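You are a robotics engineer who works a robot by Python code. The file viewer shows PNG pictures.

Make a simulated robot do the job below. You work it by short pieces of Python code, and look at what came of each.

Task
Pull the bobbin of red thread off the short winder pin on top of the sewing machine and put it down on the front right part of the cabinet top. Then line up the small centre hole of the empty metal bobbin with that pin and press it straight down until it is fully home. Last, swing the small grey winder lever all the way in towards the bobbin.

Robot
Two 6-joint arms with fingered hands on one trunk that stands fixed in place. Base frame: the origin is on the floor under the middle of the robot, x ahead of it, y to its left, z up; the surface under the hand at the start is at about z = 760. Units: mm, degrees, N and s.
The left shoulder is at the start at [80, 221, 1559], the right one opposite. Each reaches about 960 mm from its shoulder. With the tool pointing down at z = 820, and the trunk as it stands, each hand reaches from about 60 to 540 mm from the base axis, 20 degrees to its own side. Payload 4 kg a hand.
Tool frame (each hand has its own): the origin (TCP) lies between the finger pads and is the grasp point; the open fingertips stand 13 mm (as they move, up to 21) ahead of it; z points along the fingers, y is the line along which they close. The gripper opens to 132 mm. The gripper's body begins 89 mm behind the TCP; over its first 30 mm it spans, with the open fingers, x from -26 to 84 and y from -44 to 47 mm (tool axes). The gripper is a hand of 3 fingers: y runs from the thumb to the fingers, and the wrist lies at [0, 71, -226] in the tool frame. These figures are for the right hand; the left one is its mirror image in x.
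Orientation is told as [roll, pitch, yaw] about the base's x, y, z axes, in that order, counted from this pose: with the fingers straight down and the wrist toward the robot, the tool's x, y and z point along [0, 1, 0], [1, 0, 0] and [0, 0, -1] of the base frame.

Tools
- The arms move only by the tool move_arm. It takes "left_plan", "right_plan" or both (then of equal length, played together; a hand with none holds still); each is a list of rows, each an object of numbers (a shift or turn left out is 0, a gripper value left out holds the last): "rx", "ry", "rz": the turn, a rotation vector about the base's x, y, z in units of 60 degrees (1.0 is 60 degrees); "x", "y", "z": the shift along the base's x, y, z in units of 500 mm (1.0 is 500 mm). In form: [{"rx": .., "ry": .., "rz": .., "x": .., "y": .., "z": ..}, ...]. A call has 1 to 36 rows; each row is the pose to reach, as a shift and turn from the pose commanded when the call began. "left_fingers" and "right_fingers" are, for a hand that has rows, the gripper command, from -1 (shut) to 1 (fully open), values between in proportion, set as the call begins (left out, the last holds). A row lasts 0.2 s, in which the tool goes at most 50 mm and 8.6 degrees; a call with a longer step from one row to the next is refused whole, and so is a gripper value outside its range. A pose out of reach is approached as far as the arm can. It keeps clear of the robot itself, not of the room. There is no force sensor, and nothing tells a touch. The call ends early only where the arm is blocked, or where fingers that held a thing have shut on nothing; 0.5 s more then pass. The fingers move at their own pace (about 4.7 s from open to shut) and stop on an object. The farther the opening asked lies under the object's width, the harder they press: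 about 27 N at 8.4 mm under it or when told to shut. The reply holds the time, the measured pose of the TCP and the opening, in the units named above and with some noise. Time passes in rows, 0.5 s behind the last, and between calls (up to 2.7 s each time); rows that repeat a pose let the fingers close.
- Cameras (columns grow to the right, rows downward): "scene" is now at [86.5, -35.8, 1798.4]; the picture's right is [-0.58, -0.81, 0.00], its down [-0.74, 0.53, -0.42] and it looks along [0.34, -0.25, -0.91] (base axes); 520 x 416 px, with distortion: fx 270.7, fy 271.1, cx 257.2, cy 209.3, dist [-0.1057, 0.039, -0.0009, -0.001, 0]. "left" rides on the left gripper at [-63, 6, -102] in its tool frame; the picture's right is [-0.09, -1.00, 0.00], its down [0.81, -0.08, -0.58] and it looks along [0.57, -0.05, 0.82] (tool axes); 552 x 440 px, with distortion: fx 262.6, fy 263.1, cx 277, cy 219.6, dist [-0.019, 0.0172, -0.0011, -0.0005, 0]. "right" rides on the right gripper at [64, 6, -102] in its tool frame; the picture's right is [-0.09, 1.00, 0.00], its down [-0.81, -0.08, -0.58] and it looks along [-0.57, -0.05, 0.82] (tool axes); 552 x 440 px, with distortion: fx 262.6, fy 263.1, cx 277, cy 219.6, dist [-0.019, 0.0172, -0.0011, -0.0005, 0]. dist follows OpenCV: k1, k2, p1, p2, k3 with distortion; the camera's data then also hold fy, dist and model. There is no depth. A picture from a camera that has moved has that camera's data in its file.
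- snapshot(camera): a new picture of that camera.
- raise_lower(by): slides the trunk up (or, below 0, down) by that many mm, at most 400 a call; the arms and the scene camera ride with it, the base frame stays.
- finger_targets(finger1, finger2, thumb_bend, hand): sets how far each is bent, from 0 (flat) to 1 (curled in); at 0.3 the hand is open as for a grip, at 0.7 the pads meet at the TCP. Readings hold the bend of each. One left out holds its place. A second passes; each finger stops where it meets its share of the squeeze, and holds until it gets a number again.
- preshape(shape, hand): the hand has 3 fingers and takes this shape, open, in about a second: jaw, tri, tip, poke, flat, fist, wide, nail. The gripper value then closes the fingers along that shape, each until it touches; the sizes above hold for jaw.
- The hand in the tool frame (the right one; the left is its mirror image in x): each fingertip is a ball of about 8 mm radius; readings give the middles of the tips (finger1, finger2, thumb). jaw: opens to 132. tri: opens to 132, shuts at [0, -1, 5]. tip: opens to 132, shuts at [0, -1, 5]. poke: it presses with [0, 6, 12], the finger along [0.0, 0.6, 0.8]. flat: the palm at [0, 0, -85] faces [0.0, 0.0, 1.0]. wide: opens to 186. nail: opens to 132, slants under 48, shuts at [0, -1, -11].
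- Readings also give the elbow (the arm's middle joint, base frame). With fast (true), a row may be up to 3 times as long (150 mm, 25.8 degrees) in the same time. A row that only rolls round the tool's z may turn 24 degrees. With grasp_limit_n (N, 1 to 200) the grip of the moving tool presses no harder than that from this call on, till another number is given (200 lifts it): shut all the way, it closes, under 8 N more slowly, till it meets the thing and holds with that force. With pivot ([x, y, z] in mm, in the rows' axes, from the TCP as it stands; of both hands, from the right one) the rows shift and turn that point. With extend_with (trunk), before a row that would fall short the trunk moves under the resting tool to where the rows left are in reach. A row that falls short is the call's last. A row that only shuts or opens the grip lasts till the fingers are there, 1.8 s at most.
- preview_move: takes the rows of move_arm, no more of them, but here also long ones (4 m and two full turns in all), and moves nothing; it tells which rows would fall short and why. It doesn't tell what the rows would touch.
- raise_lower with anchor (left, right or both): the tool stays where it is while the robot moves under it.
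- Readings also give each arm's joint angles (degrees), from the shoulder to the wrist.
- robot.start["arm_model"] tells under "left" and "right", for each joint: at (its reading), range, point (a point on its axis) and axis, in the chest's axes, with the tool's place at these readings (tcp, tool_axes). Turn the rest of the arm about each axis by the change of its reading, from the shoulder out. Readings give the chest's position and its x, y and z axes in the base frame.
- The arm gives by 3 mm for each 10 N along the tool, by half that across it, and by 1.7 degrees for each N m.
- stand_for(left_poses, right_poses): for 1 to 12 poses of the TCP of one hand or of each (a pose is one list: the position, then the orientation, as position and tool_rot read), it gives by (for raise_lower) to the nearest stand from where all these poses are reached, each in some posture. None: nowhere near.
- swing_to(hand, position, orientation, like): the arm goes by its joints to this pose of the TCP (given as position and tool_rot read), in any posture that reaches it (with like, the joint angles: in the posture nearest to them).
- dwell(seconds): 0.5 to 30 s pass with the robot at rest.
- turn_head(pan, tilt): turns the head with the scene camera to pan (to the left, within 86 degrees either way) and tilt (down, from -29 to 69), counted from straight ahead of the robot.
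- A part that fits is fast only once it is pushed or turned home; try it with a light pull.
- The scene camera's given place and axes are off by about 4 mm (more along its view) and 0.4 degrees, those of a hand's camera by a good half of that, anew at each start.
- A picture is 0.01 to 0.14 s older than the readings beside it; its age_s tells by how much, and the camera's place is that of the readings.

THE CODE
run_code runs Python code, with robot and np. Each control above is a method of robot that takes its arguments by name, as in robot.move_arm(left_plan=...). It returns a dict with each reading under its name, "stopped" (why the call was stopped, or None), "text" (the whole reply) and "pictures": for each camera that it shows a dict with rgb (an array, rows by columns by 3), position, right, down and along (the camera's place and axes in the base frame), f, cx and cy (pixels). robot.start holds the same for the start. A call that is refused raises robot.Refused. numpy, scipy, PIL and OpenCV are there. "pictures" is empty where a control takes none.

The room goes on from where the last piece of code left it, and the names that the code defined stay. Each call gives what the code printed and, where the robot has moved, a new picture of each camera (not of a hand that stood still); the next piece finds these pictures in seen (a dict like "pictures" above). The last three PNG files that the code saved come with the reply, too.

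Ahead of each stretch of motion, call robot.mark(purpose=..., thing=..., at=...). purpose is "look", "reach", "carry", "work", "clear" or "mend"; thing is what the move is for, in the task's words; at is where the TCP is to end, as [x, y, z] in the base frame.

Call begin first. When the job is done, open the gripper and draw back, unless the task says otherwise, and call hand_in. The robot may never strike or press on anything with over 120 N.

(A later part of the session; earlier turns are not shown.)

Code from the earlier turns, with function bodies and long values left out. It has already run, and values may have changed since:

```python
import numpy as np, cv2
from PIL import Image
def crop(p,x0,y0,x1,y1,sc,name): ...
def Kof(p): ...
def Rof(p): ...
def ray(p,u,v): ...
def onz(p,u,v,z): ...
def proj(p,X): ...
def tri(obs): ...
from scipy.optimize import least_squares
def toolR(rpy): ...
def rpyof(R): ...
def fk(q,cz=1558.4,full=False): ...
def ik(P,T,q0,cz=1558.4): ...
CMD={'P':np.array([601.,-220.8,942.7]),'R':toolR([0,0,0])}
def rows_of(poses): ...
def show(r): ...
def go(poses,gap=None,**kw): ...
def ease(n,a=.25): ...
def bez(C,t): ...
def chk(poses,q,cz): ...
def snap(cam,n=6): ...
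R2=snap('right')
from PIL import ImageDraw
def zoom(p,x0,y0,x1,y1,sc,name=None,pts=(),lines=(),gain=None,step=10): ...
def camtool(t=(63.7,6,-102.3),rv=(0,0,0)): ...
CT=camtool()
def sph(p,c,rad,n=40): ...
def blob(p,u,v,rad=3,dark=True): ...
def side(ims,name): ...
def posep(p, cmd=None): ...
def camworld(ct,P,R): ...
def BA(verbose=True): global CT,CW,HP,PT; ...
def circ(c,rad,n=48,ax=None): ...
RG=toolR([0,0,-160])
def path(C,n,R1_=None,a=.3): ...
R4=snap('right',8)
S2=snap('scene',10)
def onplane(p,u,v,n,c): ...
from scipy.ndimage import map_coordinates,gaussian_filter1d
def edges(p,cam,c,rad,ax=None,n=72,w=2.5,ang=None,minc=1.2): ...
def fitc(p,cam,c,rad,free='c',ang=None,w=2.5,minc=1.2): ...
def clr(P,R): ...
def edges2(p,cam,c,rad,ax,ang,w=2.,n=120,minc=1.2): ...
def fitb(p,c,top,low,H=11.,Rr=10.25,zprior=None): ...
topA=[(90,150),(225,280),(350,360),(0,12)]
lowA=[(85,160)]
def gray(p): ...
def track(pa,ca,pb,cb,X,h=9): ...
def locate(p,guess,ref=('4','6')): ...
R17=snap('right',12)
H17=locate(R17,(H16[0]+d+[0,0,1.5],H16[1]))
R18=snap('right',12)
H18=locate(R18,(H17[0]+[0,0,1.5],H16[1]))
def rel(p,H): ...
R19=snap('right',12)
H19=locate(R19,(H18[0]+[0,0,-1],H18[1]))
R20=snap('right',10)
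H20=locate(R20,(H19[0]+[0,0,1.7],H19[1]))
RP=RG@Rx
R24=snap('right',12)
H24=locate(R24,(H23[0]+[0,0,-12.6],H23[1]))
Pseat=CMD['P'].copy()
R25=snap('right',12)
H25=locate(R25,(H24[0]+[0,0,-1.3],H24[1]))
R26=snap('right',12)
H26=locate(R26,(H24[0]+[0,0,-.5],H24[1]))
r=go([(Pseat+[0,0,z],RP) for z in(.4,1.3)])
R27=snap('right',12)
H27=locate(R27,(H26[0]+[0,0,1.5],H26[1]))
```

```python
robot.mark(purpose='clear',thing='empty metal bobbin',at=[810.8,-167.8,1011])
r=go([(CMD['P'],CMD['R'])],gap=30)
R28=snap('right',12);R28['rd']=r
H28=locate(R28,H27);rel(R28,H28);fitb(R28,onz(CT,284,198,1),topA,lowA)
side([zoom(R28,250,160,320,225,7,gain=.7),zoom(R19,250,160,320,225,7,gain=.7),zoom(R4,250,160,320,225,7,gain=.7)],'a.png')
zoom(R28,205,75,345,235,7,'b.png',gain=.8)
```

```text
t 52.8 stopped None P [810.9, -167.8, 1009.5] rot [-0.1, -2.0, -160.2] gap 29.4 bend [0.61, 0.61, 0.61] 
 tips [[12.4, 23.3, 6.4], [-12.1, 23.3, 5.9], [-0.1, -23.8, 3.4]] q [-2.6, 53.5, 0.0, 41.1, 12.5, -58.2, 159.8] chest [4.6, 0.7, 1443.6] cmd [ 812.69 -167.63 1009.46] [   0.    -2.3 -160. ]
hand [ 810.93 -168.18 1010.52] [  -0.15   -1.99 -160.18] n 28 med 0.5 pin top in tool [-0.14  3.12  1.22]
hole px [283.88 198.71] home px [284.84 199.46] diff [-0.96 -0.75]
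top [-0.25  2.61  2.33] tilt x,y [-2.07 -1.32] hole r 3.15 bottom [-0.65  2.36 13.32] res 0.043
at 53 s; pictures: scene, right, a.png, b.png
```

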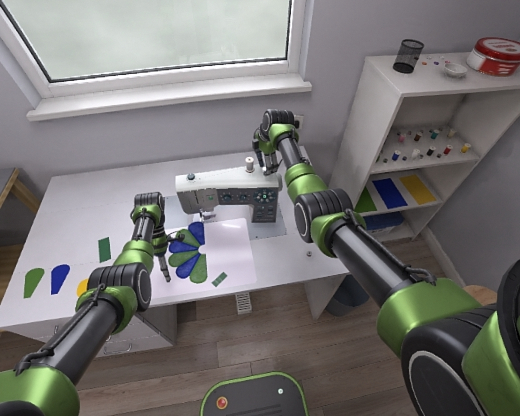

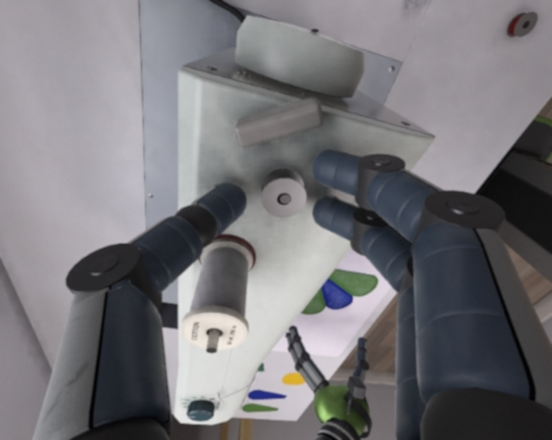

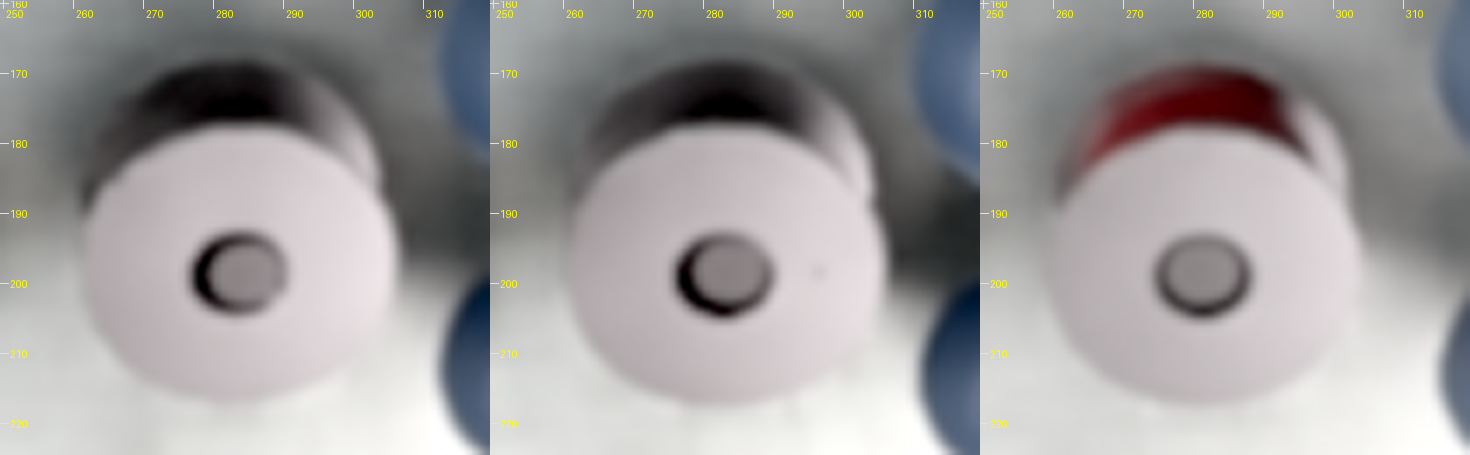

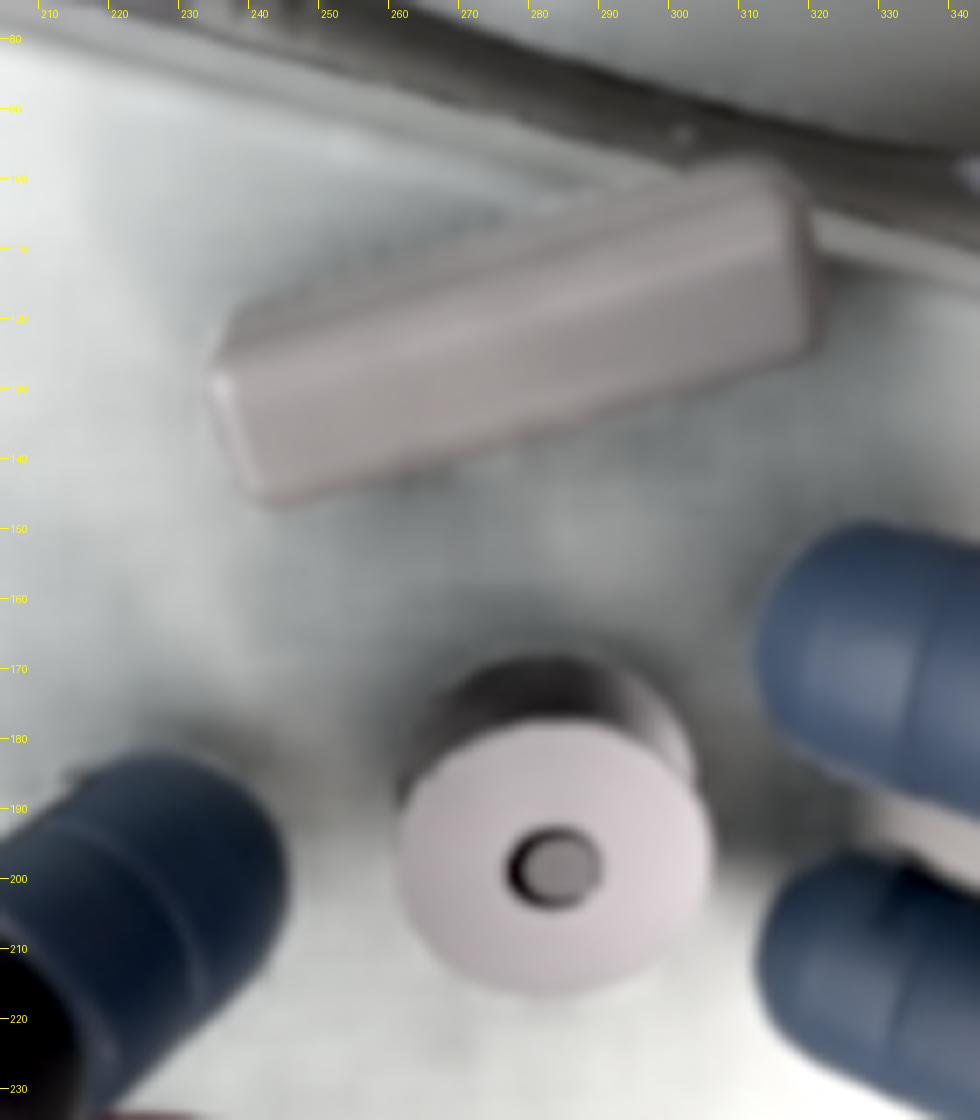

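```python
ims=[]
for nm,p,H in(('4',R4,HP['4']),('17',R17,H17),('18',R18,H18),('19',R19,H19),('20',R20,H20),('24',R24,H24),('25',R25,H25),('26',R26,H26),('27',R27,H27),('28',R28,H28)):
    c=camworld(CT,*H);g=np.arange(-5,5,1/30);xx,yy=np.meshgrid(g,g)
    X=PT['red']+np.outer(xx.ravel(),RG[:,1])-np.outer(yy.ravel(),RG[:,0]);uv=proj(c,X)
    a=map_coordinates(gray(p),[uv[:,1],uv[:,0]],order=3).reshape(xx.shape)
    from scipy.special import erf
    def m(x):
        S=lambda cx,cy,rr:.5*(1-erf((np.hypot(xx-cx,yy-cy)-rr)/x[6]))[::4,::4]
        h=S(*x[:3]);pn=S(*x[3:6]);return (x[7]+x[10]*xx[::4,::4]+x[11]*yy[::4,::4])*(1-h)+x[8]*(h-np.minimum(h,pn))+x[9]*np.minimum(h,pn)-a[::4,::4]
    q=least_squares(lambda x:np.r_[m(x).ravel(),(x[8]-10)*10],[0,0,3.1,0,-.3,2.5,.4,160,10,110,0,0]);print(nm,'hole',q.x[:3],'pin',q.x[3:6],'rel',q.x[:2]-q.x[3:5])
    im=Image.fromarray(np.clip(a/np.percentile(a,90)*230,0,255).astype(np.uint8)).convert('RGB');ImageDraw.Draw(im).text((4,4),nm,fill=(255,0,0));ims.append(im)
side(ims[:5],'a.png');side(ims[5:],'b.png')
```

```text
4 hole [0.02 0.05 3.02] pin [ 0.07 -0.29  2.44] rel [-0.05  0.34]
17 hole [-0.7  -0.27  2.98] pin [-0.11 -0.36  2.38] rel [-0.59  0.09]
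18 hole [-0.42  0.63  3.05] pin [ 0.85 -0.61  3.25] rel [-1.27  1.24]
19 hole [-0.45 -0.03  3.01] pin [-0.06 -0.32  2.39] rel [-0.4   0.28]
20 hole [-0.76  0.41  3.  ] pin [-0.04 -0.26  2.37] rel [-0.72  0.66]
24 hole [-0.44 -0.57  2.97] pin [-0.06 -0.38  2.44] rel [-0.38 -0.19]
25 hole [-0.39 -0.71  2.99] pin [-0.01 -0.49  2.46] rel [-0.38 -0.21]
26 hole [-0.47 -0.62  2.97] pin [-0.1  -0.45  2.42] rel [-0.37 -0.18]
27 hole [-0.4  -0.61  2.99] pin [-0.03 -0.39  2.43] rel [-0.37 -0.22]
28 hole [-0.52 -0.47  2.98] pin [-0.05 -0.36  2.41] rel [-0.46 -0.11]
at 53 s; pictures: a.png, b.png
```

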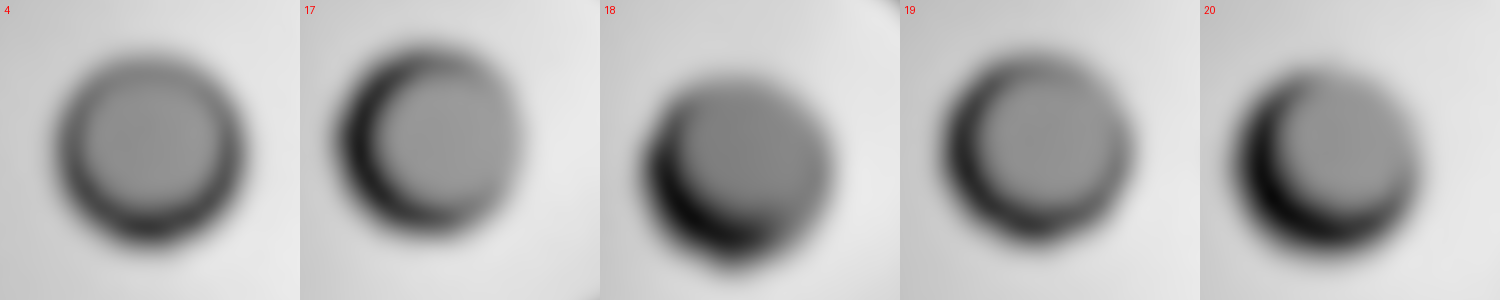

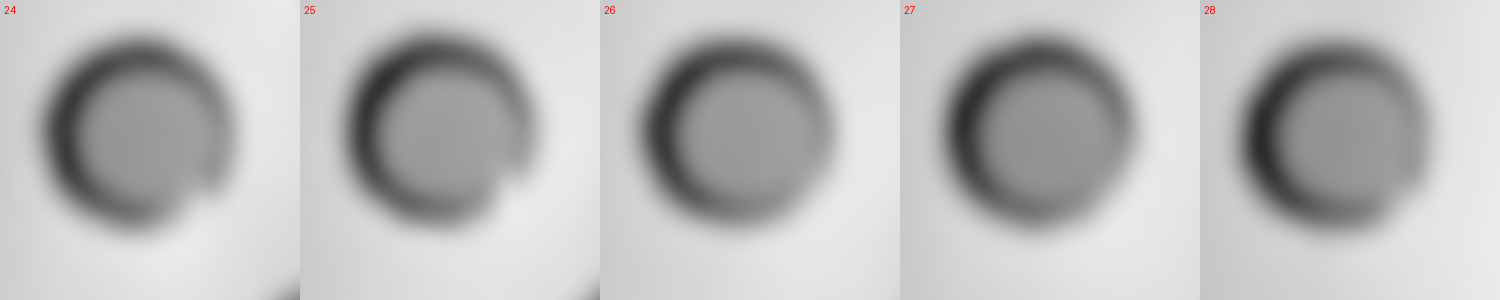

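```python
robot.mark(purpose='work',thing='empty metal bobbin',at=[810.4,-167.8,1020])
Pa=CMD['P'].copy()
r=go([(Pa+[0,0,z],RP) for z in(4,10,14)])
Pb=Pa+[-.6,0.2,15.5]
r=go([(Pb,RP)]*4,gap=0,grasp_limit_n=20)
R29=snap('right',10);R29['rd']=r
H29=locate(R29,(H28[0]+[-.6,.2,15.5],H28[1]))
zoom(R29,205,75,345,245,6,'a.png',gain=.8,lines=[sph(CT,c,8) for c in r['right_fingertips']])
# hand wheel's radius, from its outer face rim
for k,uvs in(('2',[(175,56),(252,80)]),('3',[(254,15),(355,48)]),('4',[(250,15),(365,55)])):
    print(k,[np.linalg.norm(np.cross(np.r_[ray(CW[k],*uv)[1][[0,2]]/np.linalg.norm(ray(CW[k],*uv)[1][[0,2]]),0],np.r_[(PT['wheel']-CW[k]['position'])[[0,2]],0])) for uv in uvs])
for k,uvs in(('2',[(170,72),(250.5,90)]),('3',[(245.5,40),(355,62)]),('4',[(238,42),(365,68)])):
    print(k,[np.linalg.norm(np.cross(np.r_[ray(CW[k],*uv)[1][[0,2]]/np.linalg.norm(ray(CW[k],*uv)[1][[0,2]]),0],np.r_[(PT['wheel']-CW[k]['position'])[[0,2]],0])) for uv in uvs])
```

```text
t 54.1 stopped None P [811.3, -168.4, 1024.9] rot [-0.1, -2.0, -160.2] gap 29.6 bend [0.6, 0.61, 0.61] 
 tips [[12.4, 23.3, 6.4], [-12.1, 23.3, 5.9], [-0.1, -23.8, 3.4]] q [-2.7, 53.4, 0.0, 43.8, 12.1, -60.8, 160.4] chest [4.6, 0.8, 1443.6] cmd [ 812.69 -167.63 1023.46] [   0.    -2.3 -160. ]
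t 55.5 stopped None P [809.9, -167.5, 1027.1] rot [-0.1, -2.0, -160.2] gap 0.1 bend [0.71, 0.71, 0.7] 
 tips [[12.6, 5.7, 5.7], [-11.8, 6.3, 5.1], [0.0, -7.4, 4.4]] q [-2.7, 53.4, 0.0, 44.1, 12.1, -61.1, 160.5] chest [4.6, 0.7, 1443.6] cmd [ 812.09 -167.43 1024.96] [   0.    -2.3 -160. ]
hand [ 810.56 -167.43 1027.1 ] [  -0.18   -2.   -160.18] n 29 med 0.56 pin top in tool [ 0.74  2.45 17.77]
2 [np.float64(26.619587370339275), np.float64(37.3725319748947)]
3 [np.float64(32.894171336174765), np.float64(26.65250631978632)]
4 [np.float64(31.194720107068726), np.float64(26.384702638032152)]
2 [np.float64(30.075239527240527), np.float64(37.660982459759936)]
3 [np.float64(35.299818502486794), np.float64(29.397649428154395)]
4 [np.float64(34.75281197291591), np.float64(28.645455440882312)]
at 56 s; pictures: scene, right, a.png
```

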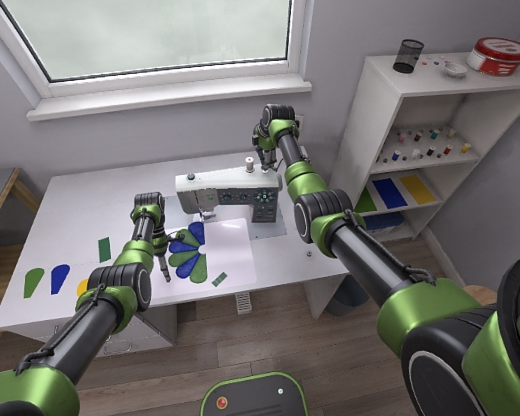

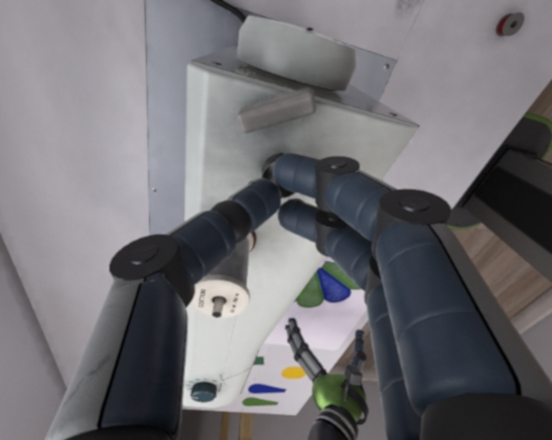

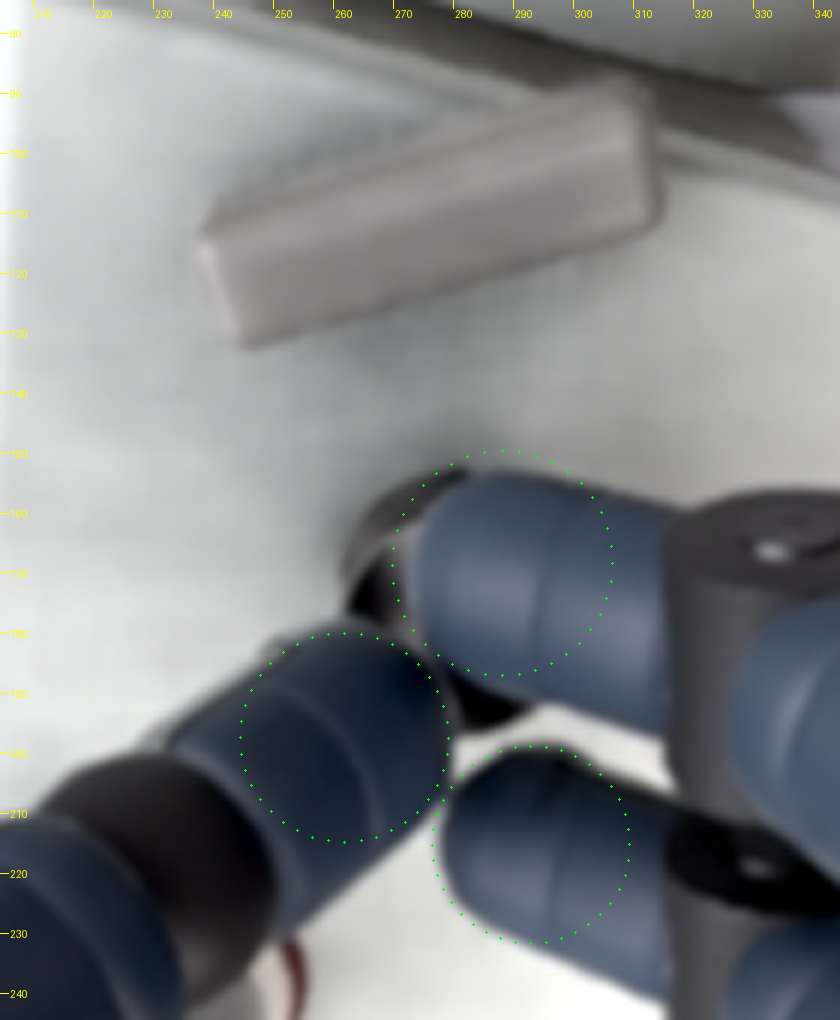

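```python
r=go([(Pb+[0,0,-z],RP) for z in(3,6.5,9.5,12,13)])
R30=snap('right',6);H30=locate(R30,(H29[0]+[0,0,-7.5],H29[1]))
OFF=np.array([1.6,0,-1.7]);TH=np.array([0,-23.6,4.])
ball0=np.array([818.8,-218.2,1005.8])
Pl=ball0-RP@TH+OFF;print(Pl)
robot.mark(purpose='reach',thing='small grey winder lever',at=(Pl-OFF).round(1).tolist())
Pc=CMD['P'].copy()
r=go([(Pc+[0,0,5],RP),(Pc+[0,0,11],RP),(Pc+[-1,-3,16],RP),(Pc+[-3,-12,18],RP),(Pc+[-7,-27,17],RP),(Pc+[-11,-43,14],RP),(np.r_[Pl[:2]+[.8,4],1022],RP),(np.r_[Pl[:2],1021],RP)])
R31=snap('right',10);R31['rd']=r;H31=locate(R31,(CMD['P']-OFF,H29[1]));rel(R31,H31)
c=camworld(CT,*H31)
zoom(R31,150,130,370,320,5,'a.png',gain=.8,pts=proj(c,[PT[n] for n in('lA','lB','lC','lD','red')]))
```

```text
t 57.2 stopped None P [811.0, -167.7, 1019.3] rot [0.1, -2.3, -160.2] gap 0.1 bend [0.73, 0.73, 0.73] 
 tips [[12.0, 2.0, 3.0], [-11.9, 1.8, 2.9], [-0.5, -2.0, 2.0]] q [-2.8, 54.4, 0.0, 40.8, 11.9, -59.1, 160.1] chest [3.6, 0.1, 1444.8] cmd [ 812.09 -167.43 1011.96] [   0.    -2.3 -160. ]
hand [ 810.98 -167.65 1019.62] [   0.15   -2.31 -160.16] n 28 med 0.58 pin top in tool [ 0.31  2.97 10.33]
[ 798.39 -226.21 1009.04]
t 59.3 stopped None P [797.9, -226.9, 1021.8] rot [0.1, -2.5, -160.3] gap 0.1 bend [0.72, 0.72, 0.74] 
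 tips [[12.3, 2.7, 3.7], [-12.0, 2.7, 4.2], [0.0, -3.5, 1.8]] q [2.3, 50.2, 0.0, 49.5, 14.6, -64.9, 155.7] chest [6.3, -0.0, 1444.2] cmd [ 798.39 -226.21 1021.  ] [   0.    -2.3 -160. ]
hand [ 797.05 -227.53 1022.9 ] [   0.06   -2.61 -160.18] n 26 med 2.04 pin top in tool [-51.29 -30.6   12.05]
hole px [235.02 266.59] home px [235.26 267.49] diff [-0.24 -0.89]
at 59 s; pictures: scene, right, a.png
```

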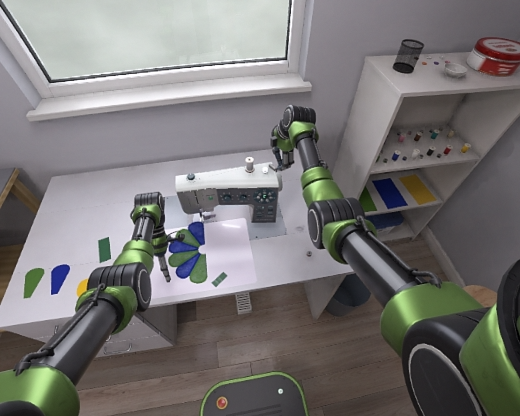

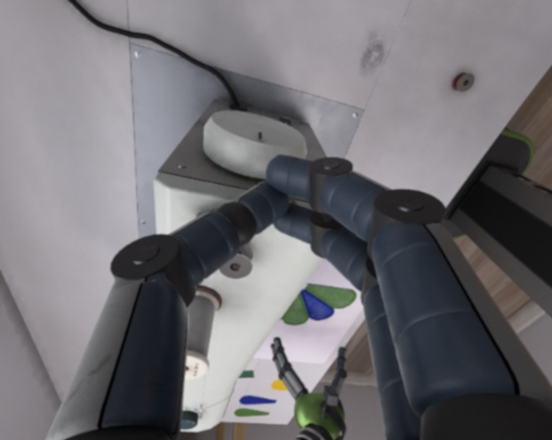

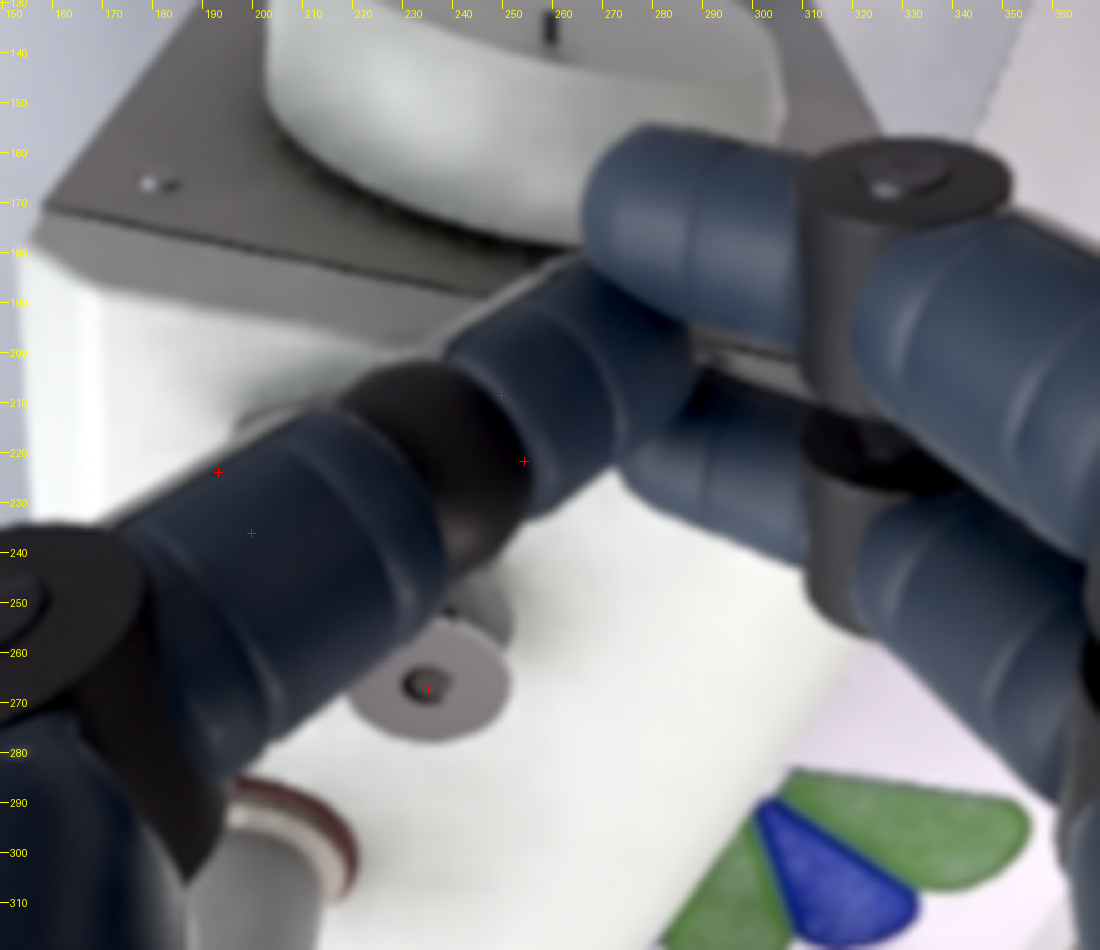

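```python
Pl2=Pl+[-.3,.6,0]
r=go(path([Pl2],5,a=.45),gap=30)
R32=snap('right',10);R32['rd']=r;H32=locate(R32,(H31[0]+[0,.6,-12],H31[1]))
c=camworld(CT,*H32);print('thumb',H32[0]+H32[1]@r['right_fingertips'][2])
zoom(R32,130,140,350,320,5,'a.png',gain=.8,pts=proj(c,[PT[n] for n in('lA','lB','lC','lD','red')]))
```

```text
t 61.4 stopped None P [795.7, -227.0, 1009.3] rot [0.1, -2.6, -160.2] gap 30.6 bend [0.61, 0.61, 0.6] 
 tips [[11.8, 22.8, 4.5], [-12.1, 23.0, 6.3], [0.0, -24.5, 3.9]] q [2.3, 49.8, 0.0, 48.3, 14.8, -63.2, 155.3] chest [6.2, 0.1, 1444.2] cmd [ 798.09 -225.61 1009.04] [   0.    -2.3 -160. ]
hand [ 795.39 -225.28 1009.46] [   0.05   -2.74 -160.19] n 24 med 2.51 pin top in tool [-48.59 -30.78  -1.47]
thumb [ 818.23 -217.05 1004.39]
at 61 s; pictures: scene, right, a.png
```

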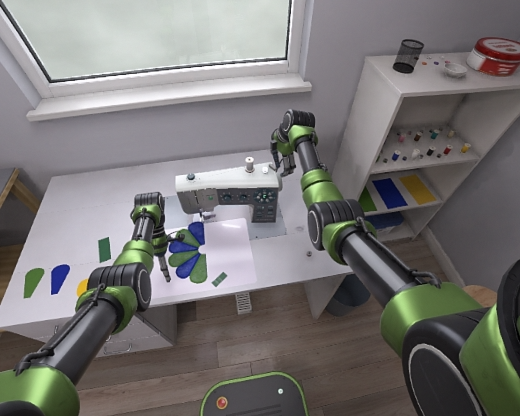

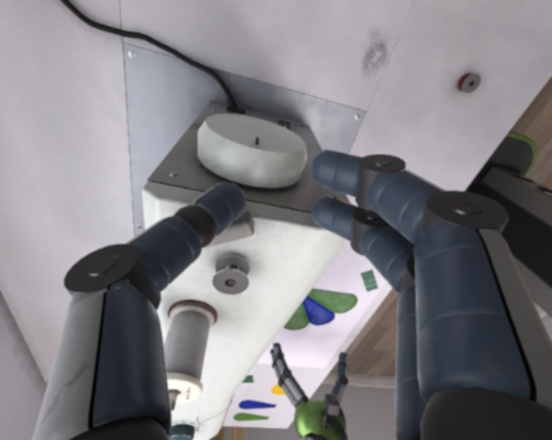

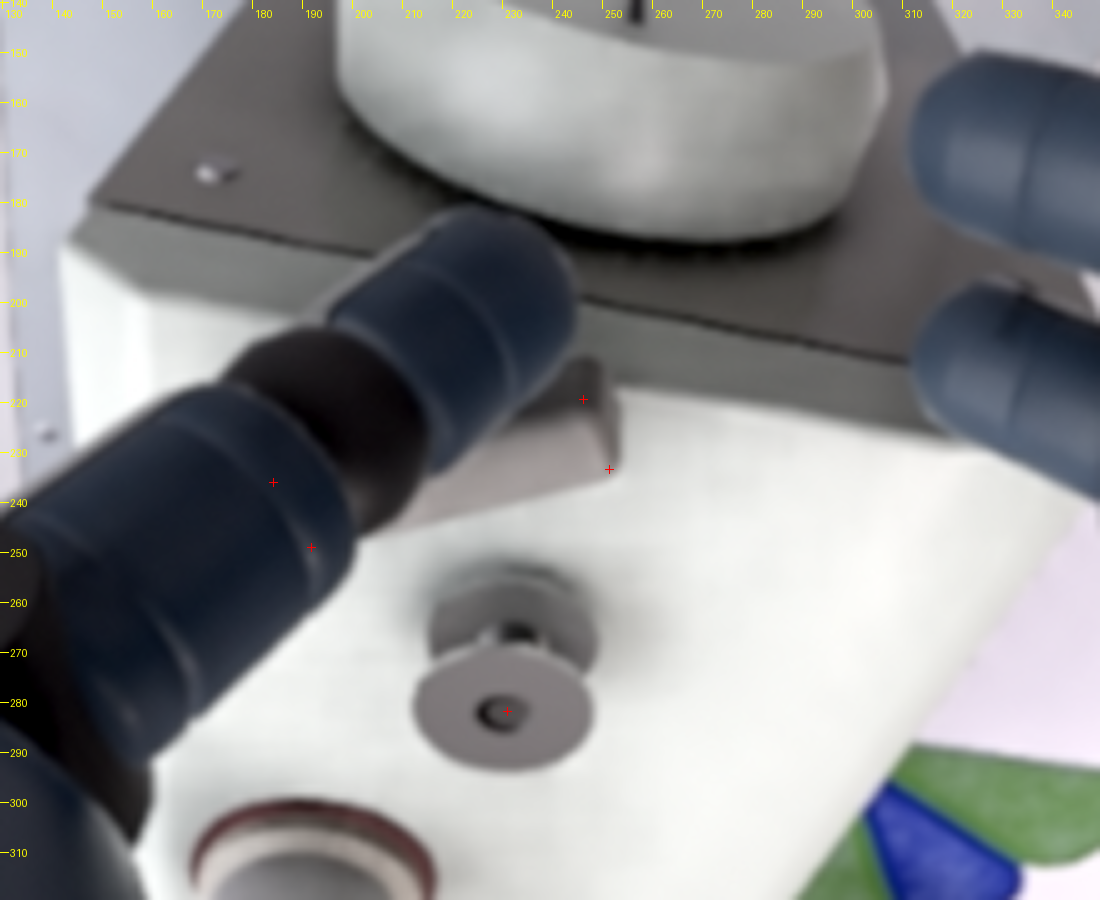

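```python
pv=np.array([831.5,-191.7])
def ballat(th,a=24.5,o=12.4):
    t=np.radians(th);return pv+a*np.array([-np.cos(t),-np.sin(t)])+o*np.array([np.sin(t),-np.cos(t)])
def handby(p,uv,z):
    R=posep(p)[1];c=camworld(CT,np.array([0,0,z]),R);X=onz(c,*uv,PT['red'][2]);return np.r_[(PT['red']+[.5,-.3,0]-X)[:2],z],R
Hb=handby(R32,(230.2,282),1010.0);b0=Hb[0]+Hb[1]@[0,-24.2,4];print(Hb[0],b0)
c=camworld(CT,*Hb);e=[onz(c,*uv,1007.3) for uv in((251.5,235),(205,246.3))];print(e,np.degrees(np.arctan2(*(e[1]-e[0])[[1,0]])))
P32=CMD['P'].copy()
pl=lambda th:(np.r_[P32[:2]+ballat(th)-b0[:2],P32[2]+.9],RP)
robot.mark(purpose='work',thing='small grey winder lever',at=(pl(-5)[0]-OFF).round(1).tolist())
r=go([pl(t) for t in(33,28,22,16,10,5,2)])
R33=snap('right',10);R33['rd']=r
zoom(R33,150,140,330,300,6,'a.png',gain=.8)
```

```text
[ 795.54 -226.58 1010.  ] [ 818.12 -218.46 1004.91]
[array([ 803.01, -203.12, 1007.3 ]), array([ 824.71, -190.89, 1007.3 ])] 29.394284133320873
t 63.1 stopped None P [787.4, -211.9, 1011.1] rot [0.1, -2.5, -160.2] gap 30.6 bend [0.61, 0.61, 0.6] 
 tips [[11.8, 22.8, 4.5], [-12.1, 23.0, 6.3], [0.0, -24.5, 3.9]] q [1.0, 47.3, 0.0, 53.2, 13.7, -65.3, 157.3] chest [6.1, 0.2, 1444.2] cmd [ 787.42 -212.1  1009.94] [   0.    -2.3 -160. ]
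at 63 s; pictures: scene, right, a.png
```

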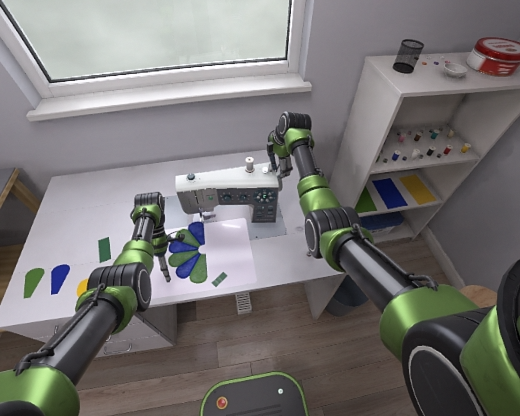

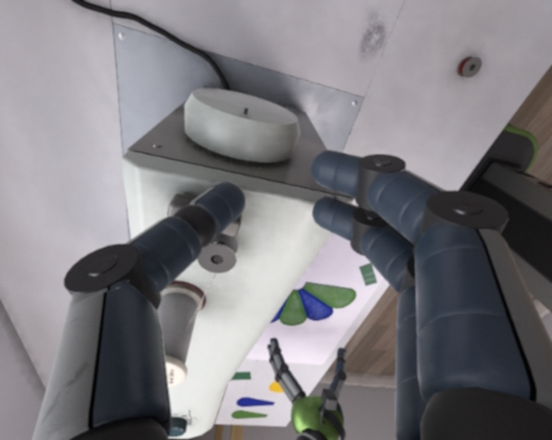

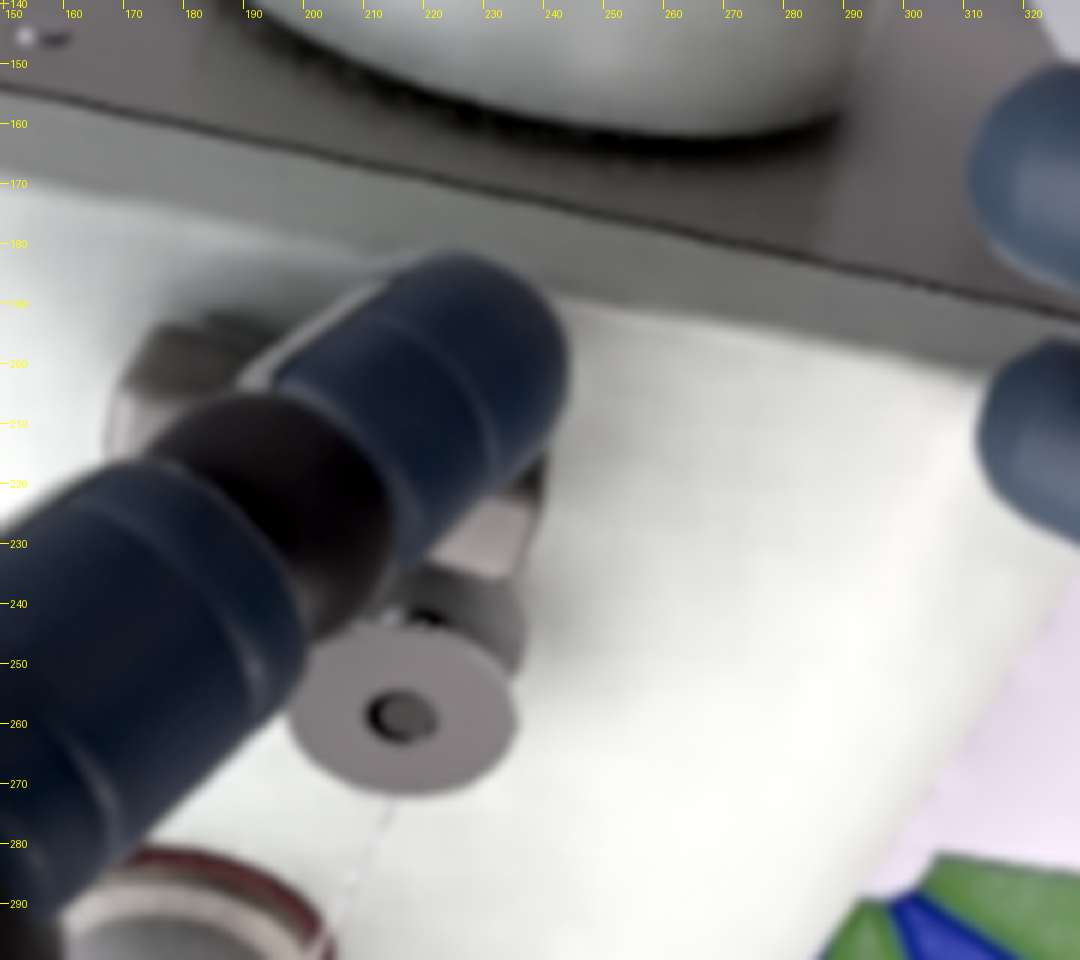

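```python
def lev(p,hole,corners,z=1011):
    Hb=handby(p,hole,z);c=camworld(CT,*Hb);print('hand',Hb[0],'cmd-hand',CMD['P']-Hb[0],'ball',Hb[0]+Hb[1]@[0,-24.2,4]);print([onz(c,*uv,1007.3)[:2] for uv in corners]);return c
c=lev(R33,(216.5,258.8),[(235.3,236.3),(237.3,223.5),(168.5,205),(222,233.3)])
r=go([pl(t) for t in(-2,-6)])
R34=snap('right',10);R34['rd']=r
side([zoom(R33,150,170,260,285,7,gain=.8),zoom(R34,150,170,260,285,7,gain=.8)],'a.png')
```

```text
hand [ 785.97 -211.53 1011.  ] cmd-hand [ 1.45 -0.57 -1.06] ball [ 808.56 -203.41 1005.95]
[array([ 801.12, -184.71]), array([ 801.44, -192.79]), array([ 833.81, -196.31]), array([ 807.87, -185.19])]
t 64.0 stopped None P [784.5, -207.4, 1010.9] rot [0.1, -2.5, -160.2] gap 30.6 bend [0.61, 0.61, 0.6] 
 tips [[11.8, 22.8, 4.5], [-12.1, 23.0, 6.3], [0.0, -24.5, 3.9]] q [0.7, 46.7, 0.0, 54.3, 13.4, -65.7, 157.8] chest [6.1, 0.2, 1444.2] cmd [ 785.81 -208.63 1009.94] [   0.    -2.3 -160. ]
at 64 s; pictures: scene, right, a.png
```

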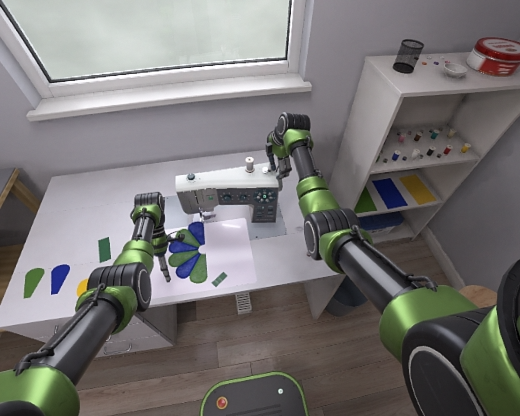

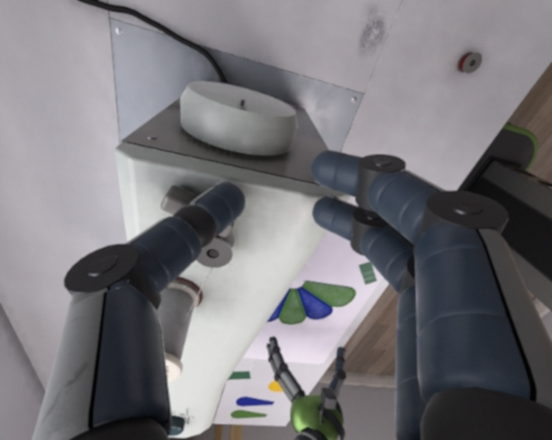

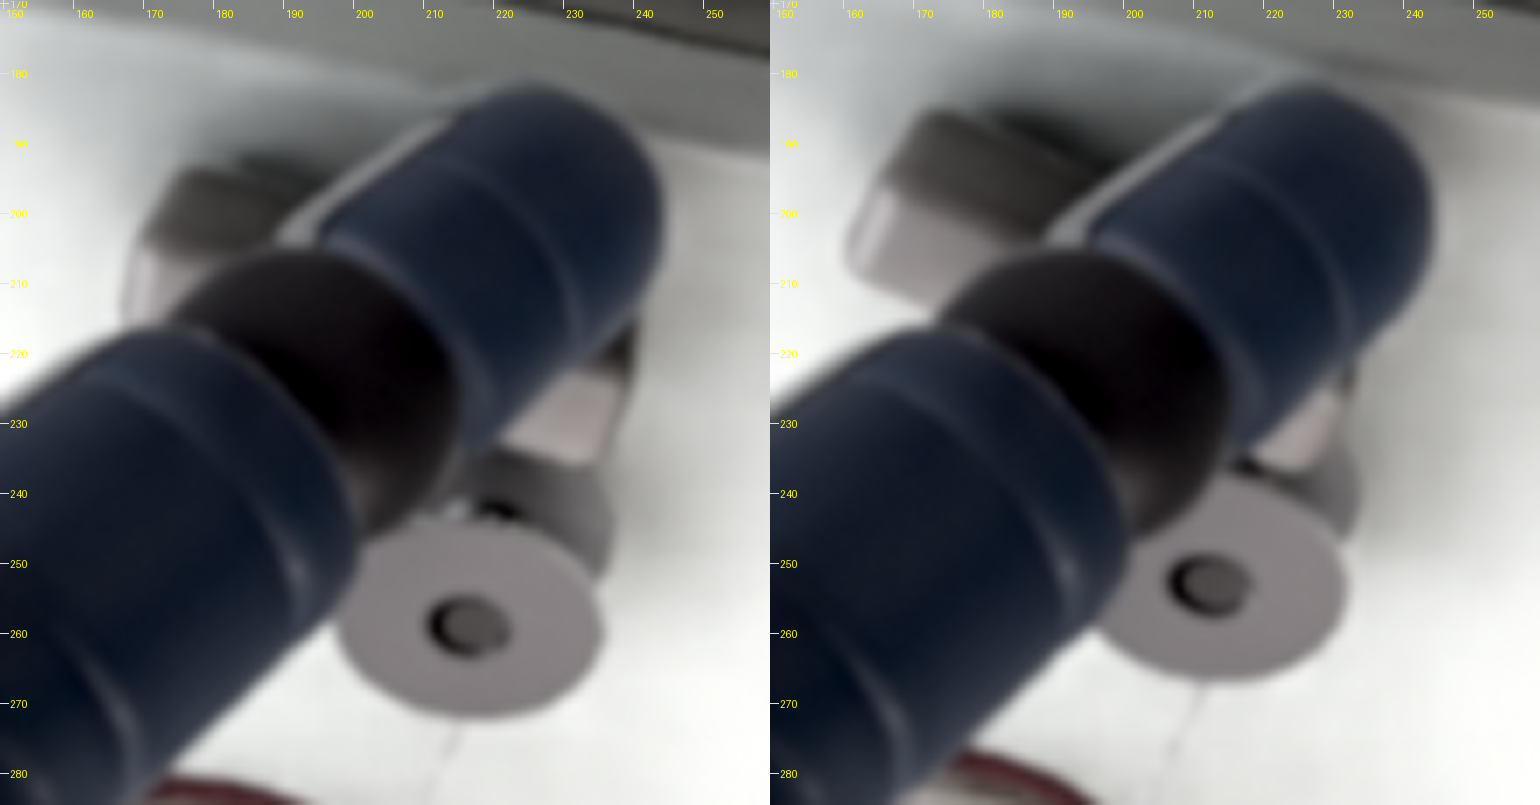

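```python
c=lev(R34,(212.3,253.2),[(226,237.8),(231,225.5),(165.7,195.7),(159.8,208.5),(172,213.7)])
a,b=[onz(c,*uv,1007.3)[:2] for uv in((226,237.8),(159.8,208.5))];u=(b-a)/np.linalg.norm(b-a)
print('angle',np.degrees(np.arctan2(u[1],u[0])),'gap to rim',abs(u[0]*(PT['red'][1]-.3-a[1])-u[1]*(PT['red'][0]+.5-a[0]))-10.25)
```

```text
hand [ 783.44 -208.07 1011.  ] cmd-hand [ 2.37 -0.56 -1.06] ball [ 806.02 -199.93 1005.94]
[array([ 802.97, -179.28]), array([ 801.69, -187.46]), array([ 832.57, -197.53]), array([ 835.08, -190.  ]), array([ 829.58, -188.28])]
angle -18.46301059930273 gap to rim 0.8303427571881201
at 64 s; pictures: none, as the robot has not moved
```

```python
r=go([(CMD['P']+[.25,.7,0],RP),(CMD['P']+[.5,1.4,0],RP)])
R35=snap('right',10);R35['rd']=r
side([zoom(R34,150,170,260,285,7,gain=.8),zoom(R35,150,170,260,285,7,gain=.8)],'a.png')
for nm,(u,v,z,h) in dict(hole=(212.3,255,1009.4,8),back=(163,203,1007,7),tip=(227,235,1007,4),screw=(151,138,975,8),felt=(198,292,998,7),thumb=(240,195,1005,8)).items():
    uv,e=track(R34,c,R35,c,onz(c,u,v,z),h=h);print(nm,uv-[u,v],round(e,2))
```

```text
t 65.5 stopped None P [783.9, -208.0, 1010.5] rot [0.1, -2.5, -160.2] gap 27.8 bend [0.61, 0.61, 0.62] 
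 tips [[11.8, 22.8, 4.5], [-12.1, 23.0, 6.3], [0.6, -22.7, 5.1]] q [0.6, 46.7, 0.0, 54.4, 13.3, -65.7, 158.0] chest [6.0, -0.1, 1444.2] cmd [ 786.31 -207.23 1009.94] [   0.    -2.3 -160. ]
hole [ 0.03 -1.93] 0.13
back [-0.07 -2.15] 0.03
tip [ 0.46 -1.64] 0.09
screw [ 0.22 -2.13] 0.13
felt [ 0.16 -1.3 ] 0.09
thumb [ 2.04 -0.83] 0.03
at 66 s; pictures: scene, a.png
```

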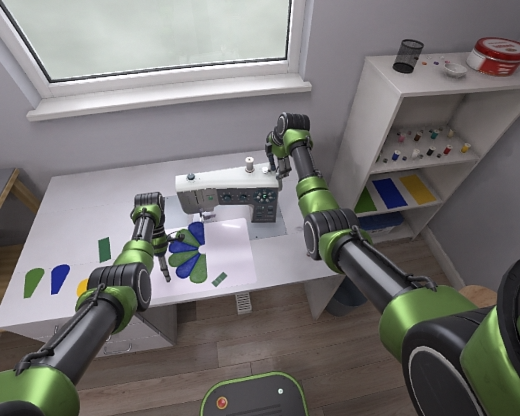

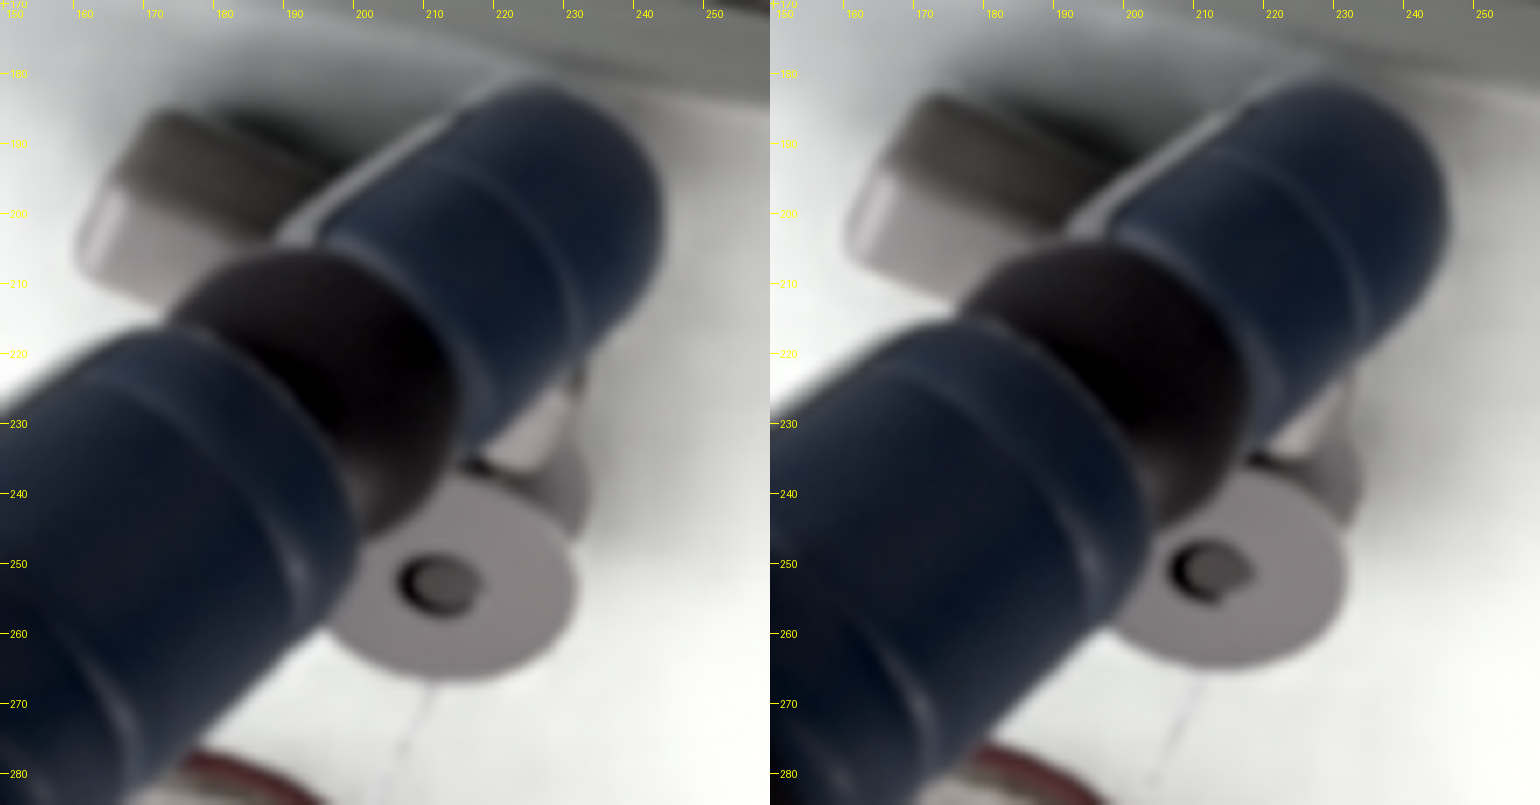

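```python
robot.mark(purpose='clear',thing='small grey winder lever',at=[760,-205,1100])
Pa=CMD['P'].copy()
r=go([(Pa+[-.7,-2.2,.3],RP),(Pa+[-1.3,-4,5],RP),(Pa+[-2,-4.5,14],RP),(Pa+[-3,-4.5,24],RP)])
r=go(path([CMD['P']+[0,0,35],[761,-205,1099]],7,RG),gap=132)
R36=snap('right',12);R36['rd']=r;S3=snap('scene',8)
c=camworld(CT,*posep(R36,CMD['P']-OFF));uv=proj(c,PT['red'])[0];print(uv,blob(R36,*uv,7))
u0,v0=int(uv[0]),int(uv[1])
side([zoom(R36,u0-50,v0-60,u0+40,v0+35,9,gain=.9),zoom(R2,136,100,226,195,9,gain=.9)],'a.png')
side([zoom(S3,170,145,330,275,5),zoom(S2,170,145,330,275,5)],'b.png')
```

```text
t 67.0 stopped None P [782.9, -211.0, 1034.7] rot [0.1, -2.5, -160.2] gap 28.9 bend [0.61, 0.61, 0.61] 
 tips [[11.8, 22.8, 4.5], [-12.1, 23.0, 6.3], [0.2, -23.9, 4.3]] q [1.0, 46.8, 0.0, 58.1, 13.2, -69.5, 158.5] chest [6.2, 0.2, 1444.2] cmd [ 783.31 -211.73 1033.94] [   0.    -2.3 -160. ]
t 68.9 stopped None P [757.7, -204.8, 1100.2] rot [-0.1, -0.2, -160.2] gap 130.6 bend [0.3, 0.3, 0.31] 
 tips [[11.9, 73.7, 4.8], [-11.8, 74.1, 4.7], [0.8, -74.8, 4.0]] q [0.7, 44.1, 0.0, 74.0, 13.3, -80.1, 161.7] chest [6.1, 0.2, 1444.2] cmd [ 761. -205. 1099.] [   0.    0. -160.]
[204.57 163.62] [203.92 162.88]
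at 69 s; pictures: scene, right, a.png, b.png
```

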